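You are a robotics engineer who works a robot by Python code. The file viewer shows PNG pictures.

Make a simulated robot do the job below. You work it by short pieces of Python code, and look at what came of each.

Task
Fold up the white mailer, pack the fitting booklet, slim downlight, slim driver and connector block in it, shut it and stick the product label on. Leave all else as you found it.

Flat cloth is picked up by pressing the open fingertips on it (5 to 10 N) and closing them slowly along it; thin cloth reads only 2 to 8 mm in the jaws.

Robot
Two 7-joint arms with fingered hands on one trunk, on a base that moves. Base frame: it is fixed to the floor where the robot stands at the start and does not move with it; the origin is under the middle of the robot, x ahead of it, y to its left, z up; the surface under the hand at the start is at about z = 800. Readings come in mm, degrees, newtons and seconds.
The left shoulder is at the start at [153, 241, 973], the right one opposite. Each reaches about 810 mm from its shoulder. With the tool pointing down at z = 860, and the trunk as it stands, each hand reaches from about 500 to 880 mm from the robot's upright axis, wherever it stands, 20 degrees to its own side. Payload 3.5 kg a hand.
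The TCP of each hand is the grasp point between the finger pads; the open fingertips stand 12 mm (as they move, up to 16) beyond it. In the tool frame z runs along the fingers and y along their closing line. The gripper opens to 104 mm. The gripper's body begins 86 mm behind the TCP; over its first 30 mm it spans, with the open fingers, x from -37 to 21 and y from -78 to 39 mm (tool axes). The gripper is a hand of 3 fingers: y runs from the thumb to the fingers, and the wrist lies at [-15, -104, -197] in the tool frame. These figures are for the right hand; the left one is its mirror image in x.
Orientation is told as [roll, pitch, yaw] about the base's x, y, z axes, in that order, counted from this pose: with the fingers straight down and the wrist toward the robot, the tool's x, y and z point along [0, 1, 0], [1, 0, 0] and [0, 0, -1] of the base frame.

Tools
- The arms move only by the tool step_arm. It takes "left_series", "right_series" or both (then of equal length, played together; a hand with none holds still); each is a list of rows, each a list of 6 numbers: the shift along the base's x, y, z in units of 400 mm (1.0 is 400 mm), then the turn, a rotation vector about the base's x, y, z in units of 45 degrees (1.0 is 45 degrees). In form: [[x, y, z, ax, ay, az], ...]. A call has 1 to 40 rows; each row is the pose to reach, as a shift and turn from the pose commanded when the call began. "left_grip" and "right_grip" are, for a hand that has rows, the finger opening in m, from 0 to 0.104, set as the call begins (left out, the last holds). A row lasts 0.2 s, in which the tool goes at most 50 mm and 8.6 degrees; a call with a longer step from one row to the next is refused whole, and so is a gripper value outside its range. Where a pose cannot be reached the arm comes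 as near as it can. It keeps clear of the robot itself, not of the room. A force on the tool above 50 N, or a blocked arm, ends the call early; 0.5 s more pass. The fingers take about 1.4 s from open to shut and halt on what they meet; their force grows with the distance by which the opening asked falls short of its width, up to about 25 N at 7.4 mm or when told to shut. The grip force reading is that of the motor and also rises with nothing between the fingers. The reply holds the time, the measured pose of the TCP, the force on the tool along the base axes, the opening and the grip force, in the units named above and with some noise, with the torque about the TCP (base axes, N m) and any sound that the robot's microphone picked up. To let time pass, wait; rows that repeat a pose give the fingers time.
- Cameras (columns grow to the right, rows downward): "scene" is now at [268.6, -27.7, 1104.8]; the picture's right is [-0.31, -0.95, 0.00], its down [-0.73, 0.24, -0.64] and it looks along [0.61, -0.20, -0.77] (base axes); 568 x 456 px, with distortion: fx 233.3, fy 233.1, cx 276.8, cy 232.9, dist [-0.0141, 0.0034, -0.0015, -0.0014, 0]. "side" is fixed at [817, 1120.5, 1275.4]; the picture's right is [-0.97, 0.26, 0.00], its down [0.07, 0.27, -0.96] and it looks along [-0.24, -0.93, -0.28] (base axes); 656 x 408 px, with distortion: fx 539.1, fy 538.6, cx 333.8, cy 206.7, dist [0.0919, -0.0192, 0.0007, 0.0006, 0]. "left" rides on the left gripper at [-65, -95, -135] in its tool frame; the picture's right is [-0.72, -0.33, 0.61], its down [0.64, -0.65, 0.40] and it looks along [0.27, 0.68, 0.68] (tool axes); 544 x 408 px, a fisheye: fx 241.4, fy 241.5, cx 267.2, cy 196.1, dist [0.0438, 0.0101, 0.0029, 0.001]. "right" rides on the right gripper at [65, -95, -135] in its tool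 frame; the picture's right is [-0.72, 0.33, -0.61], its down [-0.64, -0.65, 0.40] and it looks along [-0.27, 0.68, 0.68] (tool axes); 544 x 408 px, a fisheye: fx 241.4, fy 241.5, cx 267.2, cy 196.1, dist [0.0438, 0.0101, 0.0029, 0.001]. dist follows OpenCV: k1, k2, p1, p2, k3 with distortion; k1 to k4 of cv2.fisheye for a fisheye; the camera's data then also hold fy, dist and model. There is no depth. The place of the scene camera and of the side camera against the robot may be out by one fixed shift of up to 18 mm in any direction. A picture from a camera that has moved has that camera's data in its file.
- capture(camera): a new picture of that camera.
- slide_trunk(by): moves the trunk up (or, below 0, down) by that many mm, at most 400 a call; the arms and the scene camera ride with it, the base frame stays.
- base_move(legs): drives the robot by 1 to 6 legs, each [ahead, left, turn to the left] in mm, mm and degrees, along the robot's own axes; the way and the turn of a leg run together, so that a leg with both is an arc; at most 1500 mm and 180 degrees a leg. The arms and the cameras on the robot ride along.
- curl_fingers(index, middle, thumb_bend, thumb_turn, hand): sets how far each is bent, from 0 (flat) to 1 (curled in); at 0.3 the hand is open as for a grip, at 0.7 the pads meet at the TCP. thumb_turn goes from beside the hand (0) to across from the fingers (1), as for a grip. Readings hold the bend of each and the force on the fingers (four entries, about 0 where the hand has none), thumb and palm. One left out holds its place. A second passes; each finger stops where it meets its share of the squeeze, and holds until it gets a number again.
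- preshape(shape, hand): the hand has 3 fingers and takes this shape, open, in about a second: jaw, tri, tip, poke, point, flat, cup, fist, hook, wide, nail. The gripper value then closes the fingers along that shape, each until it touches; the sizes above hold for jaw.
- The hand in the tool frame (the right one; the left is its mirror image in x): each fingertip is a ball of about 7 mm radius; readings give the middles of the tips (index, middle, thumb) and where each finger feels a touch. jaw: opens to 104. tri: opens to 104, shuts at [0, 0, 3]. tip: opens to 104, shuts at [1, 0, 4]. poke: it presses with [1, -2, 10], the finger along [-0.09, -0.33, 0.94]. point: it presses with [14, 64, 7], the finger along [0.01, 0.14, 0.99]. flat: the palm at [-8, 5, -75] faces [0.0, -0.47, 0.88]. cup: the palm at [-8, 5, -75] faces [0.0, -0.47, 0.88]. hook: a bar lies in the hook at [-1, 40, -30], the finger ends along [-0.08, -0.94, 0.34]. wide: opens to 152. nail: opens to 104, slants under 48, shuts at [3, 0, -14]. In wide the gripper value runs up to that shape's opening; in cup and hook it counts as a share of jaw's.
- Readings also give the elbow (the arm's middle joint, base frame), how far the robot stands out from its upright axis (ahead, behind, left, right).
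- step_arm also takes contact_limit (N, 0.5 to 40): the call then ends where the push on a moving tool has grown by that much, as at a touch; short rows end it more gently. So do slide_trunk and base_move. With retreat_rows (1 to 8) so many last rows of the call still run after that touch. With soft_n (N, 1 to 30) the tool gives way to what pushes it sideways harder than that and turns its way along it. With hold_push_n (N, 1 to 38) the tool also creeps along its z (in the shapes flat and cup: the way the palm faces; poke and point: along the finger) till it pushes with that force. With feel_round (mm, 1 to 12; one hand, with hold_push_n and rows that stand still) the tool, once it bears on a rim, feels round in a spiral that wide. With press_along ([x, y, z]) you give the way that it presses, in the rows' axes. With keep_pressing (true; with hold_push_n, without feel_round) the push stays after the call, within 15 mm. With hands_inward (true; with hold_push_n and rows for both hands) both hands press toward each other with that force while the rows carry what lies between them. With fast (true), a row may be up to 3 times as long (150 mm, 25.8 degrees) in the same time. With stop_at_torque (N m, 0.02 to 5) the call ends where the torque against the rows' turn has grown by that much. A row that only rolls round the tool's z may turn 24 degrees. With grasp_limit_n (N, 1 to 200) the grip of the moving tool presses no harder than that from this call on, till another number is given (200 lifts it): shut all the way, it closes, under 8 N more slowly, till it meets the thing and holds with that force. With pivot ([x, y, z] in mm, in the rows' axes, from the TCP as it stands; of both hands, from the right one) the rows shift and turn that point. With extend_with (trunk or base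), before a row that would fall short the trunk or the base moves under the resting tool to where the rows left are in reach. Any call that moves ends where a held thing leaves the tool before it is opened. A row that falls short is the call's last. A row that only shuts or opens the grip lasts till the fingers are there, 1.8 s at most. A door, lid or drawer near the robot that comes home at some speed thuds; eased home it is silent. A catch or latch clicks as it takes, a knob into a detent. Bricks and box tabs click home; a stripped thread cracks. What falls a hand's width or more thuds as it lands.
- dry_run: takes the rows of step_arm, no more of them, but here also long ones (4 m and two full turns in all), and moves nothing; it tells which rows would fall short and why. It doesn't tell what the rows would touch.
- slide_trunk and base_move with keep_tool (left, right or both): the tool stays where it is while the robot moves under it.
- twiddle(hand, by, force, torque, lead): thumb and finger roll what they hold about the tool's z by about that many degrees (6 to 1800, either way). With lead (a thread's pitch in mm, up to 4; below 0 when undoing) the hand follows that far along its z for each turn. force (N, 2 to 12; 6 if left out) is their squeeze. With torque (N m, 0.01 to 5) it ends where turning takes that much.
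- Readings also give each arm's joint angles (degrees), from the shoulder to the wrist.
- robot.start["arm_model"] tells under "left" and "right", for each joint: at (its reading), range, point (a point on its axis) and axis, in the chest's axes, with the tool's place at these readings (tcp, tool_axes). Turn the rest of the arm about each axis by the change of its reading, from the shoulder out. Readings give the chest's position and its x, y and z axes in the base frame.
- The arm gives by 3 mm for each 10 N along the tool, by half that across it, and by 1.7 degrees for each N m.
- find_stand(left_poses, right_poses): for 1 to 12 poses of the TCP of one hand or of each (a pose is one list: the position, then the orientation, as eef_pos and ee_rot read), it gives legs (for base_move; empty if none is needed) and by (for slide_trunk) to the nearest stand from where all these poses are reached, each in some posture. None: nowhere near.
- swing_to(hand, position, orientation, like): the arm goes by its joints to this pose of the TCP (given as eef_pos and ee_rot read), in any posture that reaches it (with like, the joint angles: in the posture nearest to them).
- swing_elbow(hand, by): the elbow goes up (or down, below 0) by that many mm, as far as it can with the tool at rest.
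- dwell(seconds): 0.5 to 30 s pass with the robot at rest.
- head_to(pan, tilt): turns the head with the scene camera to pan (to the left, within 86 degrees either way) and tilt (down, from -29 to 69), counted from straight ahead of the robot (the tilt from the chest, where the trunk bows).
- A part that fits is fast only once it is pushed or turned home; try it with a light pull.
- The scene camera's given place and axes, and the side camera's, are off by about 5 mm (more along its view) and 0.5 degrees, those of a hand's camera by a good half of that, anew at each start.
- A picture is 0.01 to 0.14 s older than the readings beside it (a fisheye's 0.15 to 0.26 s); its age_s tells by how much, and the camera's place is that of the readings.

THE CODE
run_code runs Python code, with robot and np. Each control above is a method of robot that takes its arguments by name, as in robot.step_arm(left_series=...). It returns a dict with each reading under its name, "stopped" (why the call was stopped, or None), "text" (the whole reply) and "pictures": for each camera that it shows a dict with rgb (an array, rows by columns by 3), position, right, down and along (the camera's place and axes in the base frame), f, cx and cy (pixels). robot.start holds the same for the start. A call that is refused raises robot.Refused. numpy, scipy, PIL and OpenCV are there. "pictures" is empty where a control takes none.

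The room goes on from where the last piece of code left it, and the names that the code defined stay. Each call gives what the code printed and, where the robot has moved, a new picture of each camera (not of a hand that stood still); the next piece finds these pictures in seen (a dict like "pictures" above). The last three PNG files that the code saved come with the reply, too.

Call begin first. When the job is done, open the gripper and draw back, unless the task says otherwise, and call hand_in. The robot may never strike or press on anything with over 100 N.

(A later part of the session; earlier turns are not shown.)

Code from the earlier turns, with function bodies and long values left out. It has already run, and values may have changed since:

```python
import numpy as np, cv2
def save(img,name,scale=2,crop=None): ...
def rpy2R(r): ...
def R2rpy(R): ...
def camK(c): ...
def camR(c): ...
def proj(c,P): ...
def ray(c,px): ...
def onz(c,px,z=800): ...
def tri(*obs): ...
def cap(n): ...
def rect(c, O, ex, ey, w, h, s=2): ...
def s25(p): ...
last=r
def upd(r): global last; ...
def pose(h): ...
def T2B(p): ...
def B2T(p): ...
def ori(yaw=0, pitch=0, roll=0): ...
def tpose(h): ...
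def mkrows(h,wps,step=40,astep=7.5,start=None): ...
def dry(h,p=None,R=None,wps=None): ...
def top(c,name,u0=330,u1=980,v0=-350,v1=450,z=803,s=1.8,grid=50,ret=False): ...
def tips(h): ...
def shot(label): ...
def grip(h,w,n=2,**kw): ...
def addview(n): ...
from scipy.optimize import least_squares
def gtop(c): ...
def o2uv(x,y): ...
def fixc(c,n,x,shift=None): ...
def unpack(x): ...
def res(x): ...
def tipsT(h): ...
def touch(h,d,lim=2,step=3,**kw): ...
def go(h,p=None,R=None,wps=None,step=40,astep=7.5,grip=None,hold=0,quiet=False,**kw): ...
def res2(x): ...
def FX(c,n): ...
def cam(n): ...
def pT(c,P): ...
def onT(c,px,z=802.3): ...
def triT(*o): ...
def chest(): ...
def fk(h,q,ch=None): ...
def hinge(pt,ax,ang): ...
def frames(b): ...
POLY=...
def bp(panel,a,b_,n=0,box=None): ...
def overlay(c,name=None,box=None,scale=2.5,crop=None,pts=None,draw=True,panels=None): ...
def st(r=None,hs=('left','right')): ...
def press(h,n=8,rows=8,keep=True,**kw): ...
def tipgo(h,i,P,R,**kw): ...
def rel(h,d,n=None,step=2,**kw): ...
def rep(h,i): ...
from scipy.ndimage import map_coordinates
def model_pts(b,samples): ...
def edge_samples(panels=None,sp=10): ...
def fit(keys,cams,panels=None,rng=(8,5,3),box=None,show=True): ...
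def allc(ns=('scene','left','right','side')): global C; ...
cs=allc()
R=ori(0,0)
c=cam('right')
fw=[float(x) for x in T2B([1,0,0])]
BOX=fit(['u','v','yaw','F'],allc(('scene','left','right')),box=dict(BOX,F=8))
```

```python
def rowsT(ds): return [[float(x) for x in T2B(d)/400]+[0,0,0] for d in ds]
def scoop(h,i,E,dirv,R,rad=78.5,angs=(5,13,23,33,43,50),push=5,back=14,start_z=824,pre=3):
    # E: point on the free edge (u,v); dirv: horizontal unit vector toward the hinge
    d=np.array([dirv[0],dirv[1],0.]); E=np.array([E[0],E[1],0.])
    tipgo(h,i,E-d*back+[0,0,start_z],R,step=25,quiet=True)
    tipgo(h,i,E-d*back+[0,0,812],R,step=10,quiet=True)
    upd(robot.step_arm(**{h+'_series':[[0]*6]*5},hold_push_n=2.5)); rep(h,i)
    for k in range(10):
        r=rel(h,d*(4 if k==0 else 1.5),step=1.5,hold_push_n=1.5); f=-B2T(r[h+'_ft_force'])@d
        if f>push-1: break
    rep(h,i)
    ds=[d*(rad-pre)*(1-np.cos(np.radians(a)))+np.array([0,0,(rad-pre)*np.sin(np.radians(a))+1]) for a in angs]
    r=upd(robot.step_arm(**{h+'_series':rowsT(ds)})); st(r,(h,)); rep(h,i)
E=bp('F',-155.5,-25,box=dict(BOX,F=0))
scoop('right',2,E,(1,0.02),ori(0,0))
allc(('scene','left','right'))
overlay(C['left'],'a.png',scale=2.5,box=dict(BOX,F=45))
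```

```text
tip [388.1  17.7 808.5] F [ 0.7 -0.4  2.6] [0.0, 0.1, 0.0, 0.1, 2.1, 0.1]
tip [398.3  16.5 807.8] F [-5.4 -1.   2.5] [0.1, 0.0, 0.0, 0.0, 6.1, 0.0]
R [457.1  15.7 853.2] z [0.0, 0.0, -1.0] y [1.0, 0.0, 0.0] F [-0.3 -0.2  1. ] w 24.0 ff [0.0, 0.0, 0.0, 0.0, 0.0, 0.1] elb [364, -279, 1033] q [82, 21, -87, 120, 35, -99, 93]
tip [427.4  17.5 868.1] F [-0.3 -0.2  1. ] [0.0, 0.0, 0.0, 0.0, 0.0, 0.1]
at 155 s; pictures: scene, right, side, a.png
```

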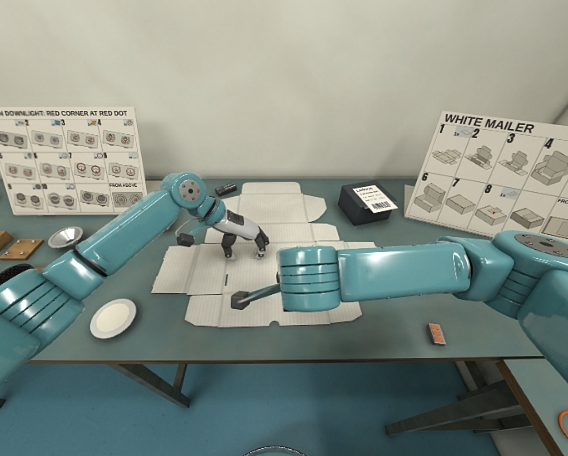

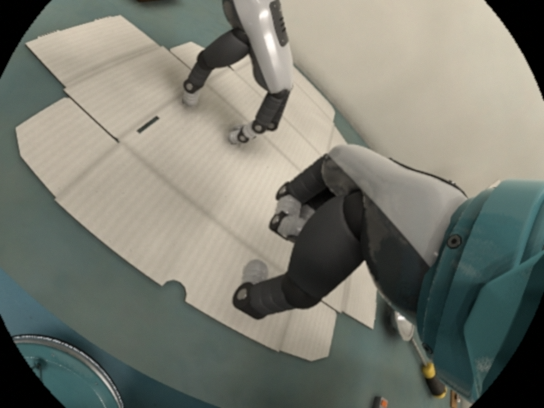

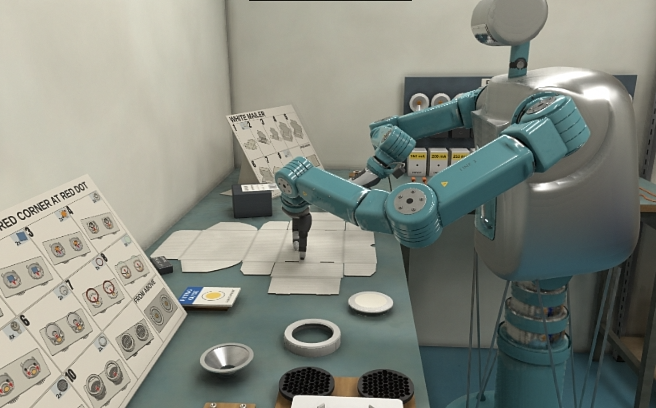

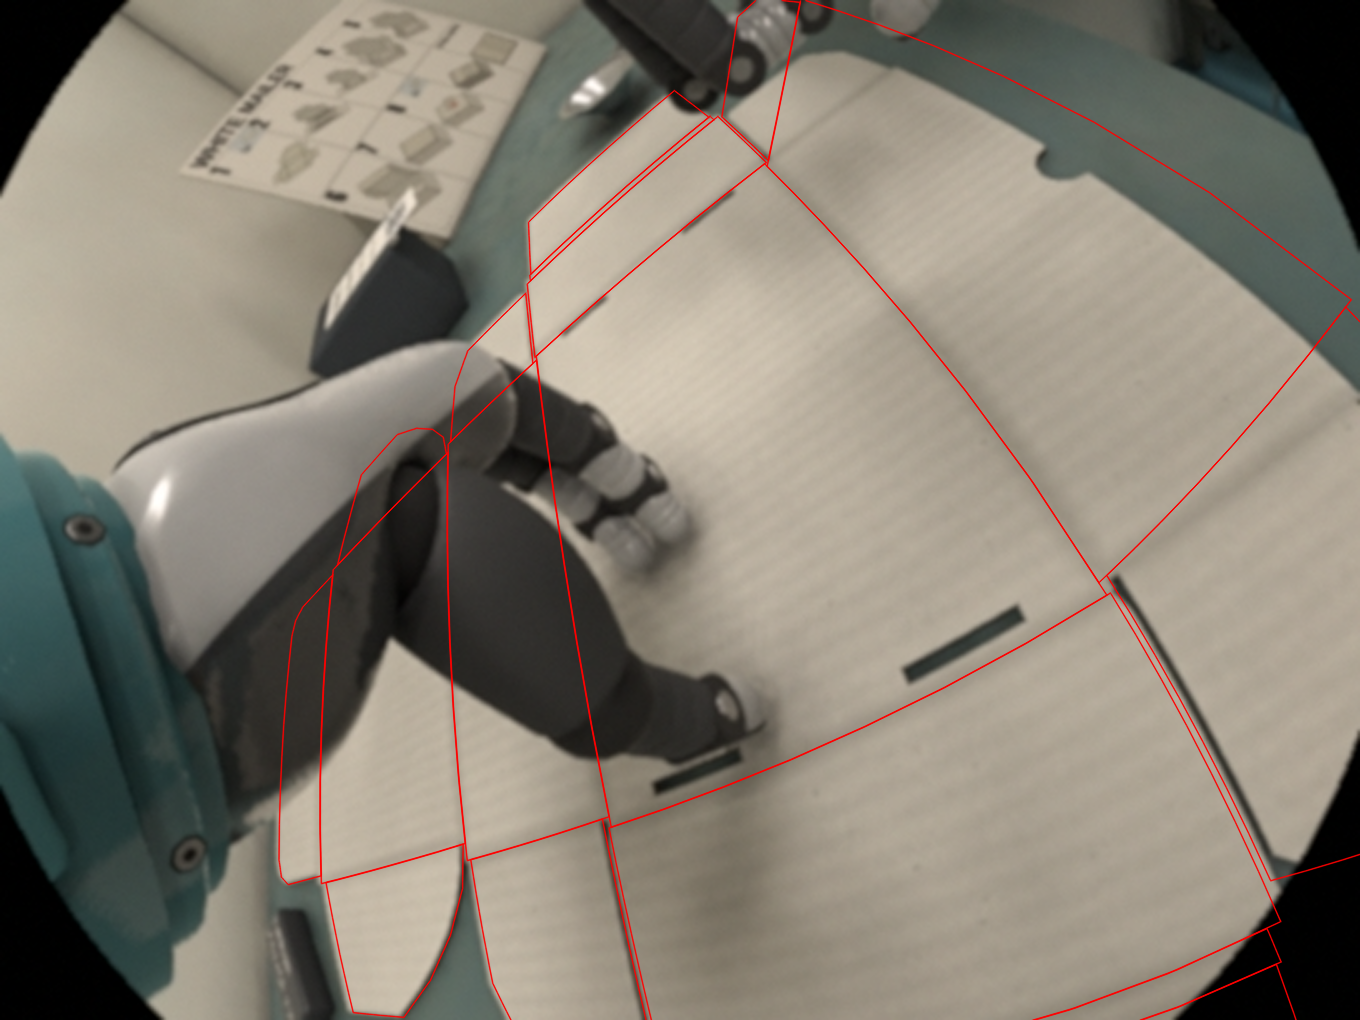

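```python
go('right',[470,-150,980],ori(20,0),quiet=True)
rel('left',[0,0,25],step=10)
BOX=fit(['u','v','yaw'],allc(('scene','left','right')),box=dict(BOX,F=0))
go('left',[605,50,840],ori(-80,-2),grip=80,quiet=True,hold=2)
go('left',[605,50,818],ori(-80,-2),quiet=True,step=10)
press('left',6,keep=False)
r=rel('left',[-80,-20,0],step=6,hold_push_n=6); st(r,('left',))
BOX=fit(['u','v','yaw'],allc(('scene','left','right')),box=dict(BOX,u=BOX['u']-78,v=BOX['v']-20))
overlay(C['scene'],'a.png',crop=(80,160,480,400),scale=3.5)
```

```text
{'u': 556.6, 'v': 45.5, 'yaw': 1.5} n [154, 70, 121] med 0.14
L [605.1  46.9 815.1] z [0.0, 0.02, -1.0] y [0.17, -0.98, -0.02] F [-0.3  0.5  6.8] w 80.0 ff [0.1, 6.8, 0.0, 0.0, 0.0, 0.1] elb [363, 295, 1000] q [73, 7, -53, 54, 73, -71, -47]
L [526.6  27.9 816.2] z [0.01, 0.02, -1.0] y [0.18, -0.98, -0.02] F [2.  0.4 6. ] w 80.7 ff [0.1, 6.1, 0.0, 0.1, 0.1, 0.1] elb [337, 332, 962] q [64, 14, -56, 83, 66, -72, -28]
{'u': 477.5, 'v': 34.8, 'yaw': 1.9} n [54, 23, 41] med 1.47
at 165 s; pictures: scene, right, left, side, a.png
```

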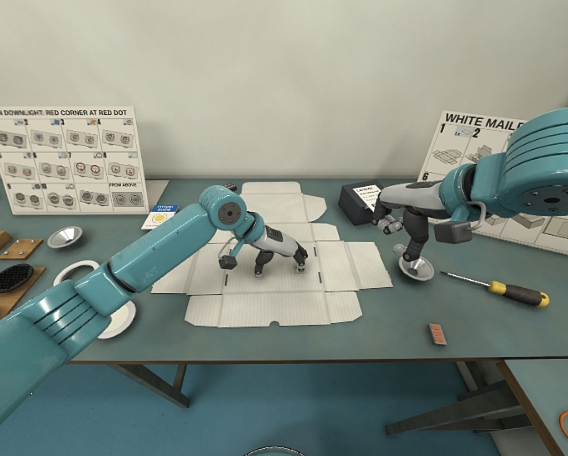

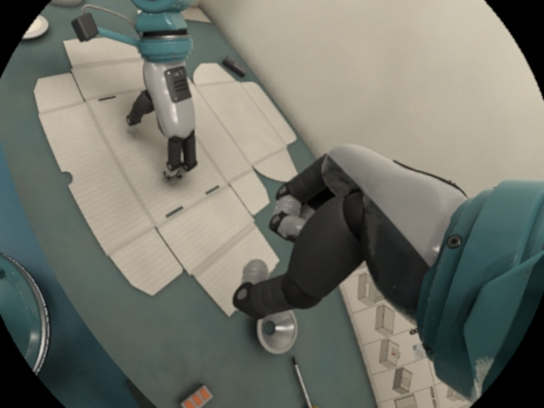

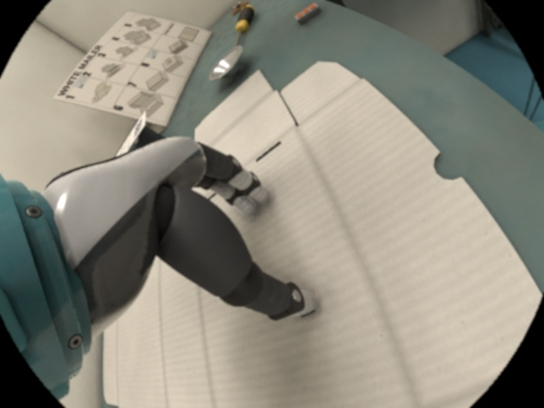

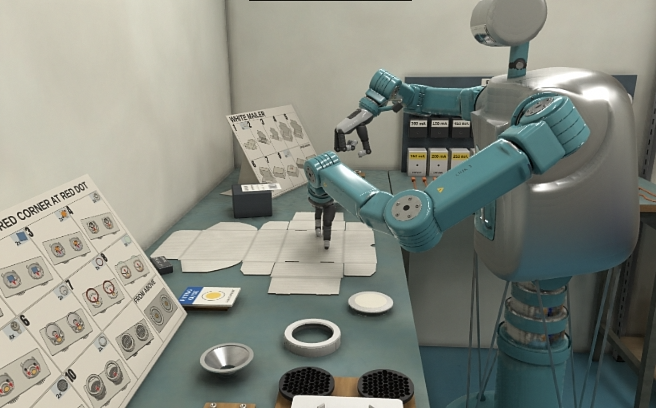

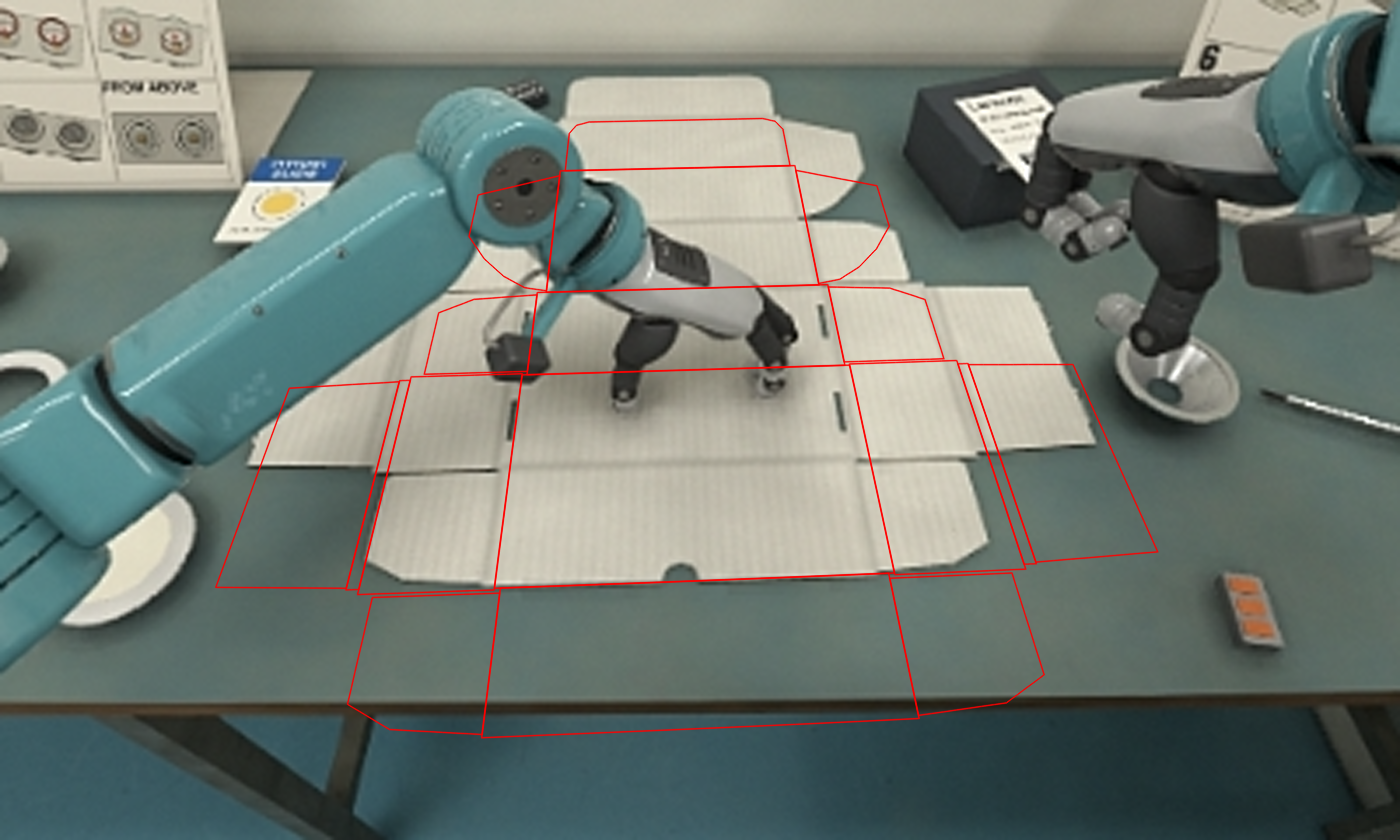

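```python
BOX.update(u=556.6,v=45.5,yaw=1.5)
go('left',[560,200,900],ori(-45,0),quiet=True)
for h in ('left','right'):
    upd(robot.preshape(shape='flat',hand=h)); upd(robot.dwell(seconds=0.5)); print(last[h+'_bend'],last[h+'_fingertips'])
    upd(robot.curl_fingers(index=0.1,middle=0.06,hand=h)); print(last[h+'_bend'],last[h+'_fingertips'])
c=cam('scene'); overlay(c,'a.png',draw=False,crop=(100,120,520,340),scale=3.5,pts=np.vstack([tipsT('left'),tipsT('right')]))
```

```text
[0.01, 0.0, 0.32, 0.0] [[-11.2, 95.7, -23.9], [10.6, 105.5, -20.3], [-41.6, 57.1, -47.6]]
[0.1, 0.06, 0.32, 0.0] [[-10.3, 86.5, -12.6], [11.3, 97.6, -12.4], [-42.2, 56.6, -47.1]]
[0.0, 0.0, 0.32, 0.01] [[12.3, 95.4, -24.8], [-11.1, 106.3, -20.5], [40.9, 55.4, -46.8]]
[0.1, 0.06, 0.33, 0.05] [[9.1, 84.2, -12.9], [-10.7, 99.5, -11.8], [42.0, 56.3, -46.7]]
at 172 s; pictures: scene, right, left, side, a.png
```

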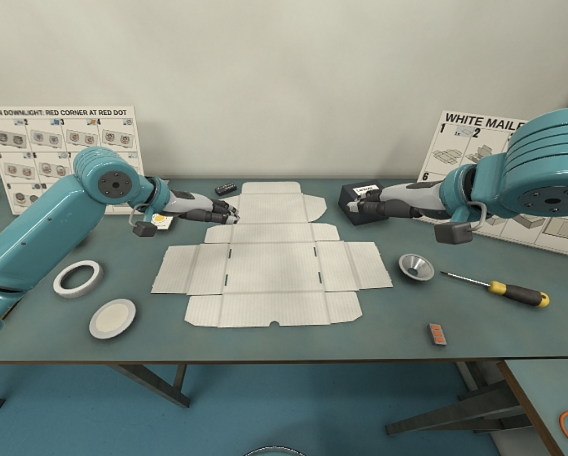

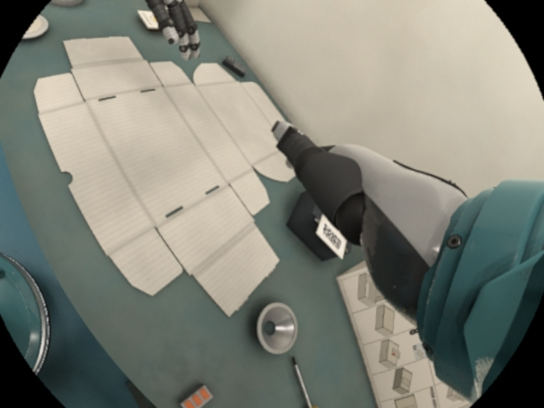

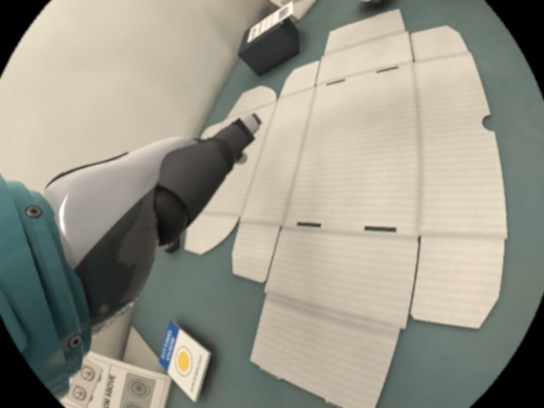

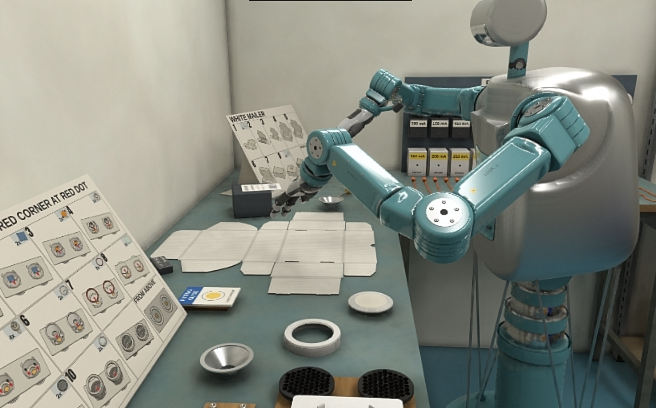

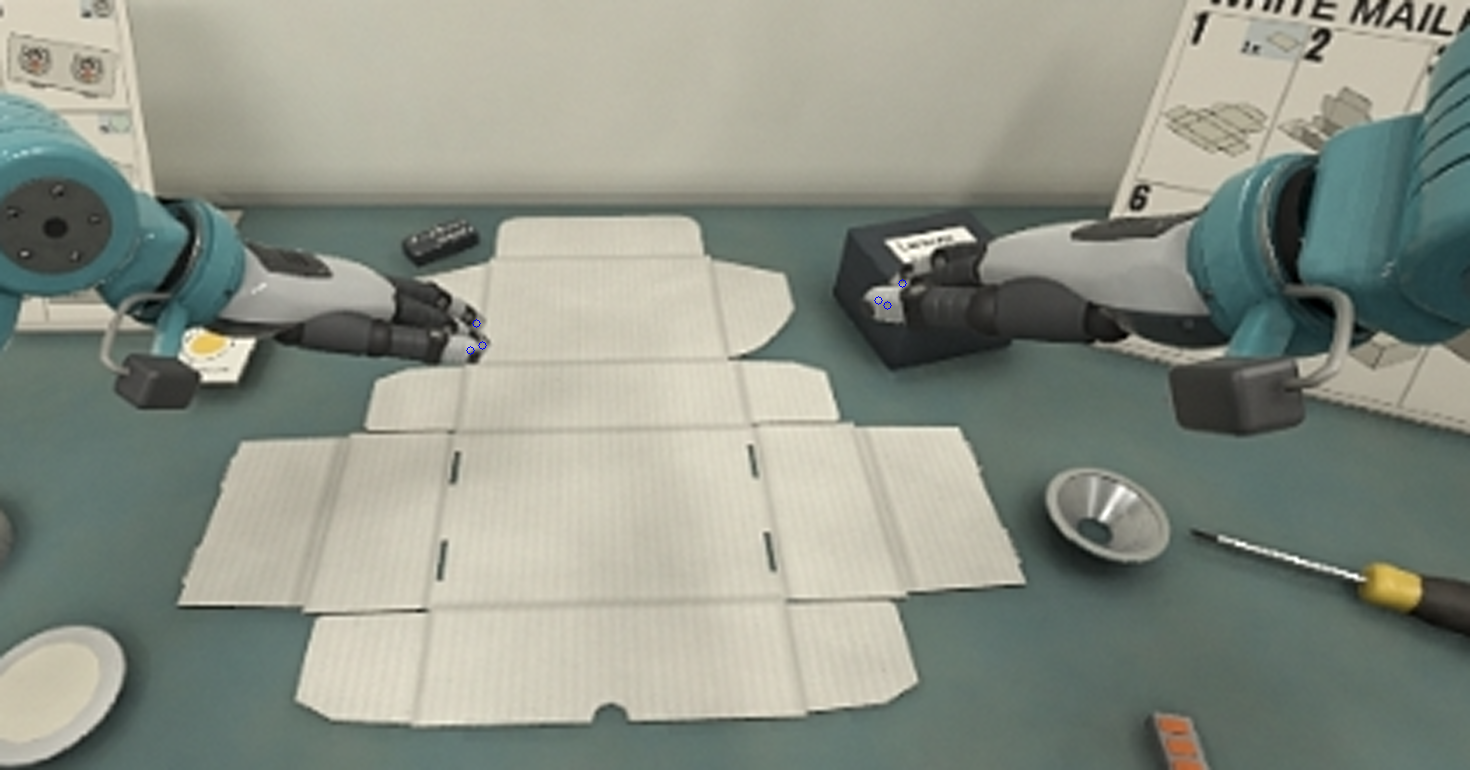

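```python
def go2(L,Rr,step=40,astep=7.5,hold=0,quiet=False,**kw):
    a=mkrows('left',L,step,astep); b=mkrows('right',Rr,step,astep); n=max(len(a),len(b))
    def rs(rows,n):
        A=np.vstack([np.zeros(6),np.array(rows)]); t=np.linspace(0,len(rows),n+1)[1:]
        return [[float(np.interp(x,np.arange(len(A)),A[:,k])) for k in range(6)] for x in t]
    a,b=rs(a,n),rs(b,n); a+=[a[-1]]*hold; b+=[b[-1]]*hold
    r=upd(robot.step_arm(left_series=a,right_series=b,**kw))
    err=[0 if w[-1][0] is None else np.linalg.norm(tpose(h)[0]-np.array(w[-1][0])) for h,w in(('left',L),('right',Rr))]
    if not quiet or r['stopped'] or (max(err)>6 and 'hold_push_n' not in kw):
        st(r)
        if max(err)>6: print('  !! off target by',np.round(err,1))
    return r
def tcp4(h,i,P,R):
    t=tips(h)[i] if np.isscalar(i) else tips(h)[list(i)].mean(0)
    return (np.array(P,float)-R@t,R)
def rel2(dl,dr,step=5,**kw):
    dl=np.array(dl,float); dr=np.array(dr,float); n=max(1,int(np.ceil(max(np.linalg.norm(dl),np.linalg.norm(dr))/step)))
    r=upd(robot.step_arm(left_series=rowsT([dl*(i+1)/n for i in range(n)]),right_series=rowsT([dr*(i+1)/n for i in range(n)]),**kw)); st(r); return r
DOWN=[0.,0.,-1.]
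go2([tcp4('left',(0,1),[615,135,860],ori(-25,3))],[tcp4('right',(0,1),[615,-45,860],ori(25,3))],quiet=True)
go2([tcp4('left',(0,1),[615,135,815],ori(-25,3))],[tcp4('right',(0,1),[615,-45,815],ori(25,3))],step=15,quiet=True)
r=upd(robot.step_arm(left_series=[[0]*6]*6,right_series=[[0]*6]*6,hold_push_n=4,press_along=DOWN)); st()
print(tipsT('left'),tipsT('right'))
r=rel2([-72,-18,0],[-76,-18,0],step=6,hold_push_n=4,press_along=DOWN)
BOX=fit(['u','v','yaw'],allc(('scene','left','right')),box=dict(BOX,u=BOX['u']-72,v=BOX['v']-18,yaw=0))
overlay(C['scene'],'a.png',crop=(80,160,480,400),scale=3.5)
```

```text
L [534.  172.5 789.8] z [0.06, -0.03, -1.0] y [0.9, -0.42, 0.06] F [ 0.1 -0.7  3.4] w 40.2 ff [0.7, 2.0, 0.0, 0.1, 0.0, 0.0] elb [250, 440, 924] q [45, 35, -47, 110, 30, -69, 28]
R [532.6 -82.5 789.5] z [0.06, 0.03, -1.0] y [0.9, 0.42, 0.06] F [0.6 0.4 2.8] w 39.5 ff [0.0, 2.5, 0.0, 0.1, 0.0, 0.0] elb [299, -387, 1022] q [72, 44, -83, 110, 35, -56, 52]
[[607.6 128.1 809.2]
 [627.2 140.7 808.5]
 [564.6 111.6 840.5]] [[605.9 -37.5 809.7]
 [625.9 -50.8 807.2]
 [563.  -22.  839.7]]
L [460.2 151.3 789.3] z [0.07, -0.03, -1.0] y [0.9, -0.43, 0.07] F [-0.6 -2.6  5.2] w 39.1 ff [0.1, 4.4, 0.0, 0.0, 0.0, 0.0] elb [219, 445, 911] q [37, 37, -49, 125, 22, -75, 36]
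R [457.4 -98.8 789.1] z [0.07, 0.03, -1.0] y [0.9, 0.42, 0.08] F [1.4 0.8 4.8] w 39.5 ff [0.8, 4.1, 0.1, 0.0, 0.0, 0.1] elb [255, -419, 1015] q [65, 53, -83, 127, 25, -60, 60]
{'u': 533.2, 'v': 39.2, 'yaw': 2.0} n [46, 20, 27] med 0.59
at 180 s; pictures: scene, right, left, side, a.png
```

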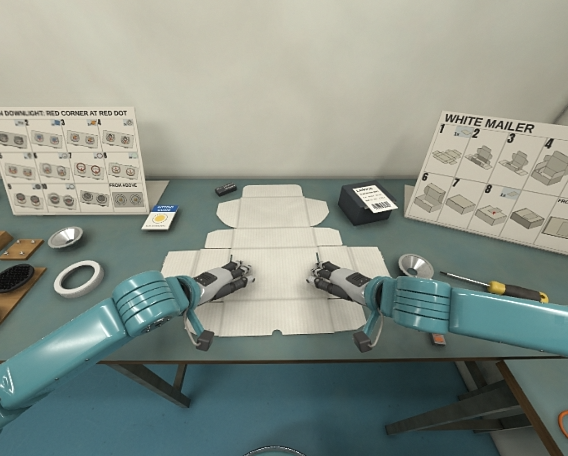

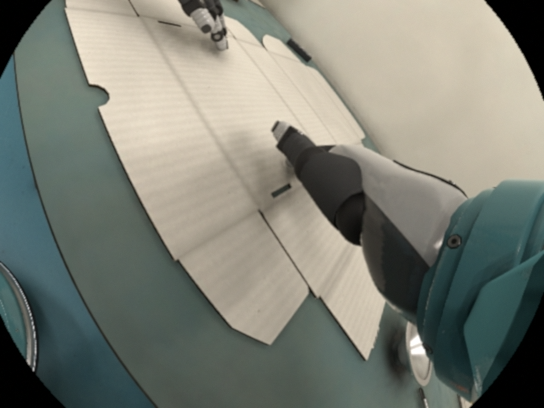

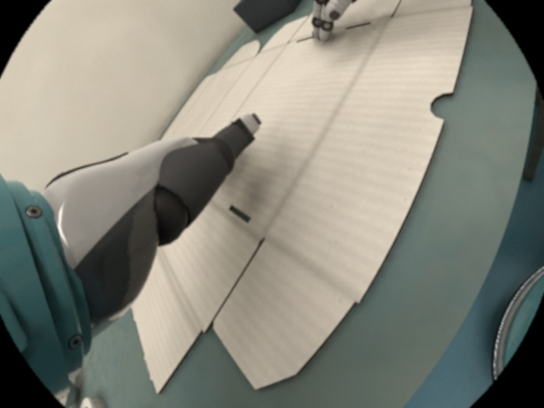

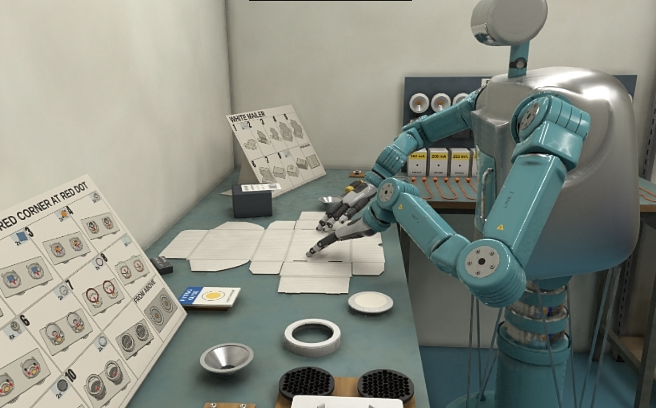

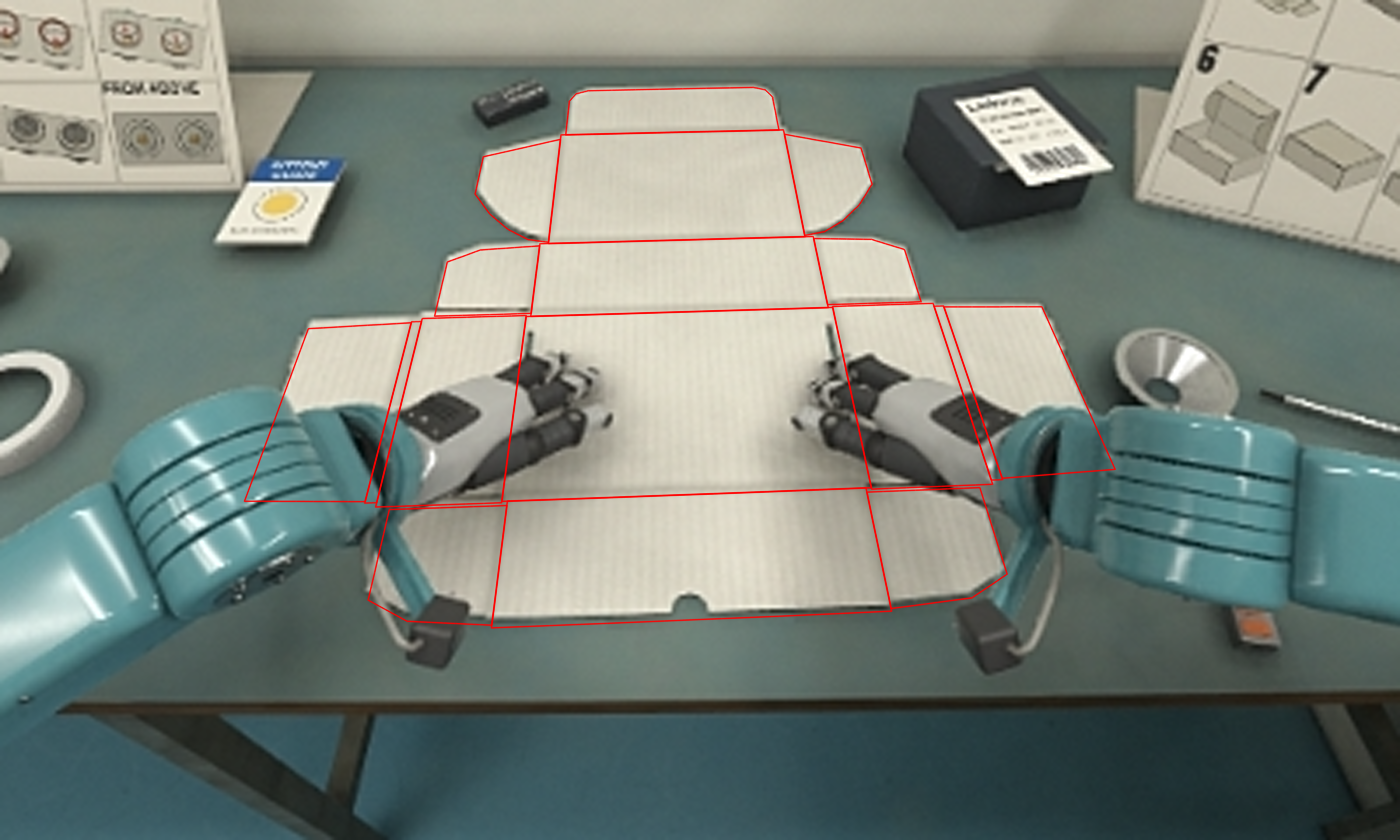

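```python
rel2([0,0,40],[0,0,40],step=20)
r=upd(robot.base_move(legs=[[-70,0,0]]))
go2([tcp4('left',(0,1),[585,125,850],ori(-25,15))],[tcp4('right',(0,1),[585,-45,850],ori(25,15))],quiet=True)
BOX=fit(['u','v','yaw'],allc(('scene','left','right')))
go2([tcp4('left',(0,1),[585,125,815],ori(-25,15))],[tcp4('right',(0,1),[585,-45,815],ori(25,15))],step=15,quiet=True)
r=upd(robot.step_arm(left_series=[[0]*6]*6,right_series=[[0]*6]*6,hold_push_n=3,press_along=DOWN)); st()
print(tipsT('left'),tipsT('right'))
r=rel2([-15,-5,0],[-17,-5,0],step=3,hold_push_n=3,press_along=DOWN)
print(r['text'])
BOX=fit(['u','v','yaw'],allc(('scene','left','right')),box=dict(BOX,u=BOX['u']-8,v=BOX['v']-2))
```

```text
L [459.8 156.9 826.8] z [0.05, -0.02, -1.0] y [0.9, -0.42, 0.06] F [-0.3  0.  -0.6] w 39.1 ff [0.0, 0.0, 0.1, 0.1, 0.1, 0.0] elb [232, 451, 918] q [41, 36, -46, 129, 27, -82, 37]
R [455.4 -96.6 825.9] z [0.05, 0.03, -1.0] y [0.91, 0.42, 0.06] F [ 0.3 -0.  -1.2] w 40.1 ff [0.0, 0.0, 0.0, 0.0, 0.0, 0.1] elb [259, -424, 1029] q [70, 54, -80, 131, 33, -66, 58]
{'u': 537.7, 'v': 40.3, 'yaw': 1.8} n [159, 51, 76] med 0.51
L [506.8 162.1 770.8] z [0.25, -0.12, -0.96] y [0.87, -0.4, 0.28] F [ 0.4 -0.2  3.5] w 39.1 ff [0.1, 4.0, 0.0, 0.0, 0.0, 0.0] elb [164, 428, 904] q [39, 32, -45, 103, 21, -51, 27]
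R [506.8 -82.8 772.7] z [0.24, 0.11, -0.96] y [0.87, 0.41, 0.27] F [ 0.3 -0.1  3.4] w 39.8 ff [2.3, 0.0, 0.0, 0.0, 0.1, 0.0] elb [211, -380, 989] q [64, 43, -78, 102, 20, -42, 55]
[[579.4 116.7 816.1]
 [594.9 134.  808.2]
 [527.6 107.6 832.1]] [[575.3 -41.  807.3]
 [594.8 -53.4 810.1]
 [526.7 -26.8 832.6]]
L [490.2 156.  769.7] z [0.24, -0.11, -0.96] y [0.88, -0.4, 0.27] F [ 1.1 -0.7  2.1] w 39.1 ff [0.1, 2.5, 0.1, 0.0, 0.1, 0.1] elb [154, 427, 899] q [37, 32, -45, 106, 19, -53, 28]
R [489.6 -88.2 770.8] z [0.24, 0.11, -0.97] y [0.87, 0.41, 0.26] F [0.5 0.1 0. ] w 38.9 ff [0.0, 0.5, 0.0, 0.0, 0.0, 0.1] elb [199, -391, 990] q [62, 45, -78, 106, 18, -44, 56]
time: 188.0
left_eef_pos: [514.4, -1.9, 769.7]
left_ee_rot: [-0.1, -15.6, -42.4]
left_ft_force: [0.8, -1.0, 2.1]
left_wrist_torque: [-0.11, -0.17, -0.04]
left_grip_width: 39.1
left_gripper_force: 2.0
left_shape: fingers
left_bend: [0.02, 0.06, 0.32, 0.0]
left_finger forces: [0.1, 2.5, 0.1, 0.0, 0.1, 0.1]
left_fingertips: [[-11.1, 94.1, -20.1], [10.0, 98.9, -12.8], [-41.0, 56.9, -47.4]]
left_touch: [-, [9.9, 96.5, -8.6], -]
left_joint angles: [37.2, 31.9, -44.8, 105.9, 18.6, -52.6, 28.5]
left_elbow: [277.6, 358.9, 899.2]
right_eef_pos: [439.0, -234.1, 770.8]
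right_ee_rot: [-0.1, -15.2, 7.2]
right_ft_force: [0.5, -0.1, 0.0]
right_wrist_torque: [0.01, -0.02, 0.0]
right_grip_width: 38.9
right_gripper_force: 0.2
right_shape: fingers
right_bend: [0.06, 0.06, 0.33, 0.05]
right_finger forces: [0.0, 0.5, 0.0, 0.0, 0.0, 0.1]
right_fingertips: [[12.2, 90.2, -17.6], [-11.6, 98.0, -12.5], [42.0, 56.3, -46.7]]
right_touch: [-, [-10.8, 96.7, -5.9], -]
right_joint angles: [61.7, 45.2, -77.7, 106.3, 17.8, -43.6, 55.8]
right_elbow: [69.7, -433.2, 989.6]
left joints allow a turn about the tool's z of: [200.0, -110.0]
right joints allow a turn about the tool's z of: [140.0, -30.0]
trunk travel left (down, up): [-228.0, 527.0]
robot x, y, heading: [-49.8, 63.1, -17.9]
stands out: [661.0, 240.0, 458.0, 503.0]
chest position: [11.7, 41.8, 1133.8]
chest axes: [[0.9336, -0.3027, -0.1918], [0.3084, 0.9513, 0.0], [0.1825, -0.0592, 0.9814]]
head pan, tilt: [0.0, 45.0]
{'u': 534.2, 'v': 38.7, 'yaw': 1.9} n [149, 12, 15] med 0.47
at 188 s; pictures: scene, right, left, side
```

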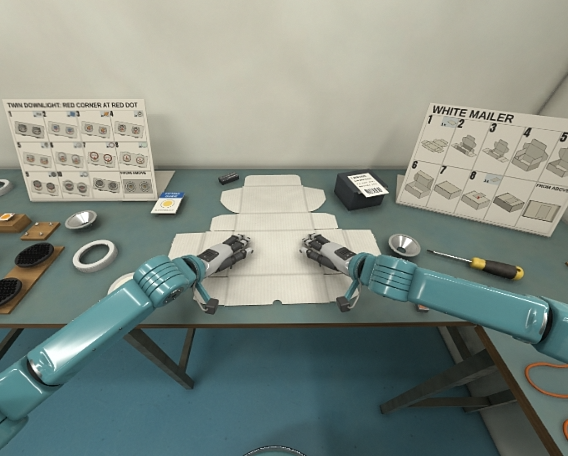

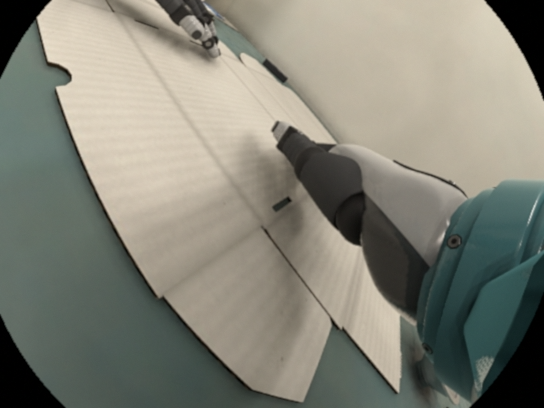

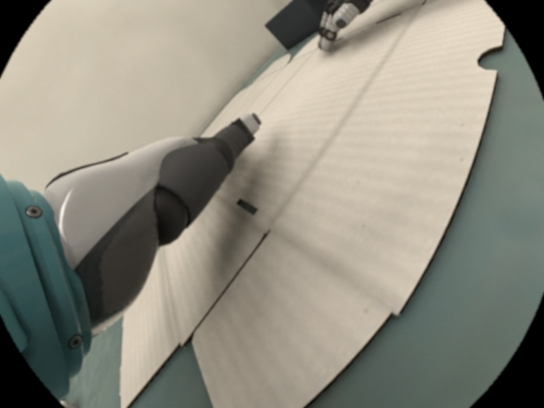

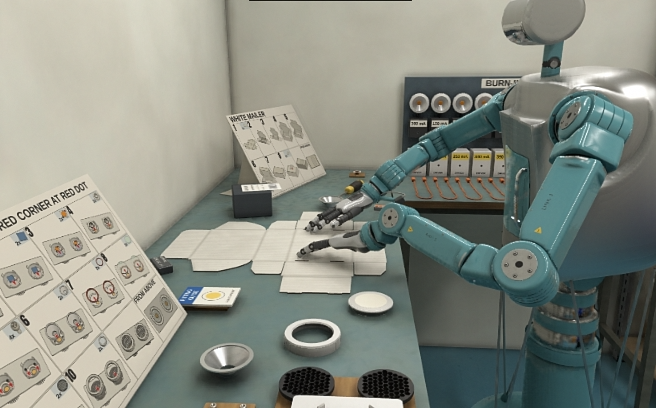

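```python
rel2([0,0,70],[0,0,70],step=25)
for h in ('left','right'): upd(robot.preshape(shape='poke',hand=h))
upd(robot.dwell(seconds=0.7)); print(tips('left'),tips('right'))
BOX=fit(['u','v','yaw'],allc(('scene',)))
E=bp('L3',55,283)
R=ori(-45,10)
tipgo('left',0,[E[0],E[1]+16,860],R,quiet=True)
tipgo('left',0,[E[0],E[1]+16,815],R,quiet=True,step=15)
press('left',2,rows=6,keep=False); rep('left',0)
rel('left',[0,-22,0],step=3,hold_push_n=2); rep('left',0)
rel('left',[0,6,40],step=15)
BOX=fit(['u','v','yaw'],allc(('scene','left')),box=dict(BOX,v=BOX['v']-8))
```

```text
L [490.7 157.  839. ] z [0.24, -0.11, -0.96] y [0.88, -0.4, 0.26] F [0.  0.  0.1] w 39.1 ff [0.2, 0.0, 0.1, 0.0, 0.0, 0.0] elb [177, 432, 920] q [43, 33, -42, 114, 25, -64, 29]
R [489.5 -87.9 840.6] z [0.24, 0.11, -0.97] y [0.87, 0.41, 0.26] F [ 0.9  0.8 -0.7] w 39.8 ff [0.0, 0.1, 0.0, 0.0, 0.0, 0.1] elb [211, -404, 1019] q [69, 48, -75, 114, 28, -51, 52]
[[ -1.9   1.8   2.7]
 [  9.6  -3.8 -46.4]
 [ -6.4  -3.1 -41.5]] [[  2.3   0.2   3.3]
 [ -8.2  -3.8 -47.4]
 [  6.1  -2.9 -40.6]]
{'u': 534.1, 'v': 41.3, 'yaw': 1.4} n [136] med 0.16
L [580.5 344.5 812.2] z [0.13, -0.12, -0.98] y [0.7, -0.7, 0.18] F [ 0.1 -0.8  0. ] w 0.0 ff [0.1, 0.0, 0.1, 0.1, 0.1, 0.0] elb [216, 466, 987] q [59, 40, -37, 64, 84, -58, -46]
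tip [580.8 341.6 809.9] F [ 0.1 -0.8  0. ] [0.1, 0.0, 0.1, 0.1, 0.1, 0.0]
tip [579.3 322.2 806.4] F [-1.1  0.6  1.4] [2.6, 0.1, 0.1, 0.1, 0.0, 0.0]
{'u': 534.6, 'v': 34.1, 'yaw': 1.8} n [158, 47] med 0.42
at 199 s; pictures: scene, right, left, side
```

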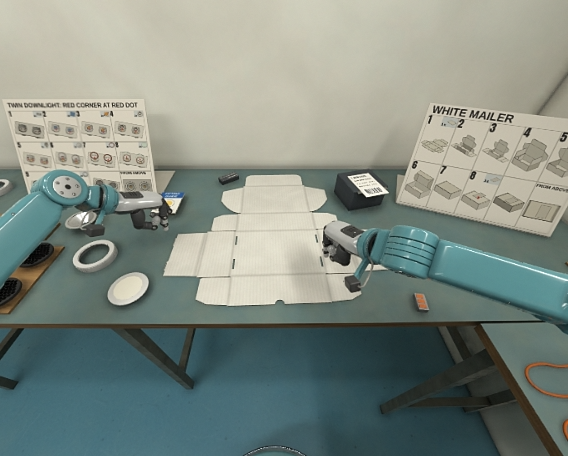

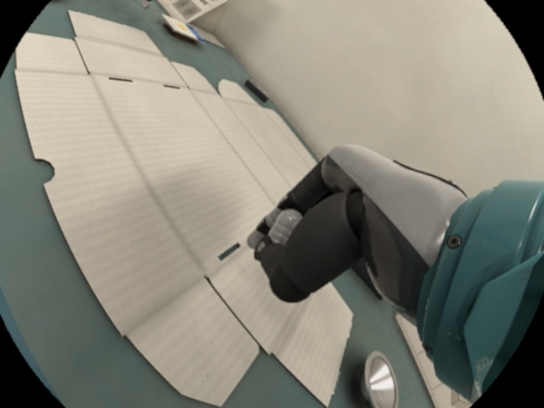

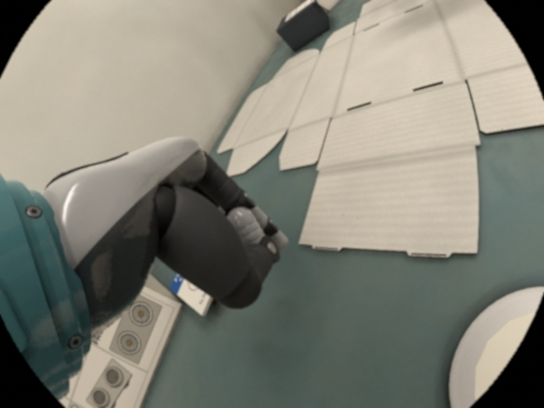

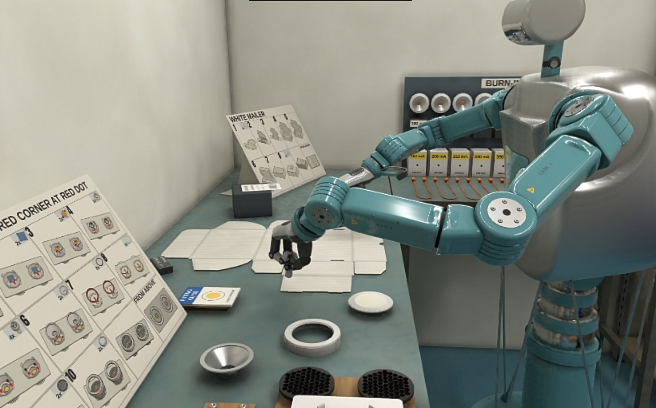

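```python
RL,RR=ori(-15,0),ori(15,0)
EL=bp('L3',73,232)+[14,0,0]; ER=bp('R3',73,-232)+[14,0,0]
print(EL,ER)
go2([tcp4('left',0,[EL[0],EL[1],860],RL)],[tcp4('right',0,[ER[0]-20,ER[1],860],RR)],quiet=True)
go2([tcp4('left',0,[EL[0],EL[1],814],RL)],[tcp4('right',0,[ER[0],ER[1],830],RR),tcp4('right',0,[ER[0],ER[1],814],RR)],step=12,quiet=True)
r=upd(robot.step_arm(left_series=[[0]*6]*8,right_series=[[0]*6]*8,hold_push_n=2,press_along=DOWN)); rep('left',0); rep('right',0)
tl,tr=tipsT('left')[0],tipsT('right')[0]
rel2([575-tl[0],0,0],[575-tr[0],0,0],step=4,hold_push_n=2,press_along=DOWN); rep('left',0); rep('right',0)
BOX=fit(['u','v','yaw'],allc(('scene','left','right')),box=dict(BOX,u=575-73-3,yaw=0))
overlay(C['scene'],'a.png',crop=(80,160,480,400),scale=3.5)
```

```text
[614.2 268.3 801.3] [ 628.8 -195.5  801.3]
tip [614.1 268.9 807.8] F [-0.4 -0.5  2.7] [2.8, 0.1, 0.0, 0.0, 0.1, 0.0]
tip [ 625.1 -196.   809.1] F [ 1.1 -0.1  0.6] [0.5, 0.1, 0.0, 0.0, 0.0, 0.0]
L [576.1 270.9 810.6] z [-0.0, -0.0, -1.0] y [0.97, -0.26, -0.0] F [ 0.6 -0.4  3.3] w 0.0 ff [2.5, 0.0, 0.0, 0.0, 0.0, 0.1] elb [230, 436, 975] q [61, 35, -47, 82, 45, -65, 18]
R [ 578.5 -199.9  811.6] z [0.01, -0.0, -1.0] y [0.97, 0.25, 0.01] F [ 0.5 -0.   4.2] w 0.3 ff [3.8, 0.0, 0.0, 0.0, 0.1, 0.0] elb [243, -381, 1042] q [77, 43, -76, 80, 57, -51, 28]
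tip [580.8 267.9 807.4] F [ 0.6 -0.4  3.3] [2.5, 0.0, 0.0, 0.0, 0.0, 0.1]
tip [ 578.1 -198.2  808.6] F [ 0.5 -0.   4.2] [3.8, 0.0, 0.0, 0.0, 0.1, 0.0]
{'u': 503.6, 'v': 35.3, 'yaw': 0.3} n [177, 45, 55] med 0.5
at 208 s; pictures: scene, right, left, side, a.png
```

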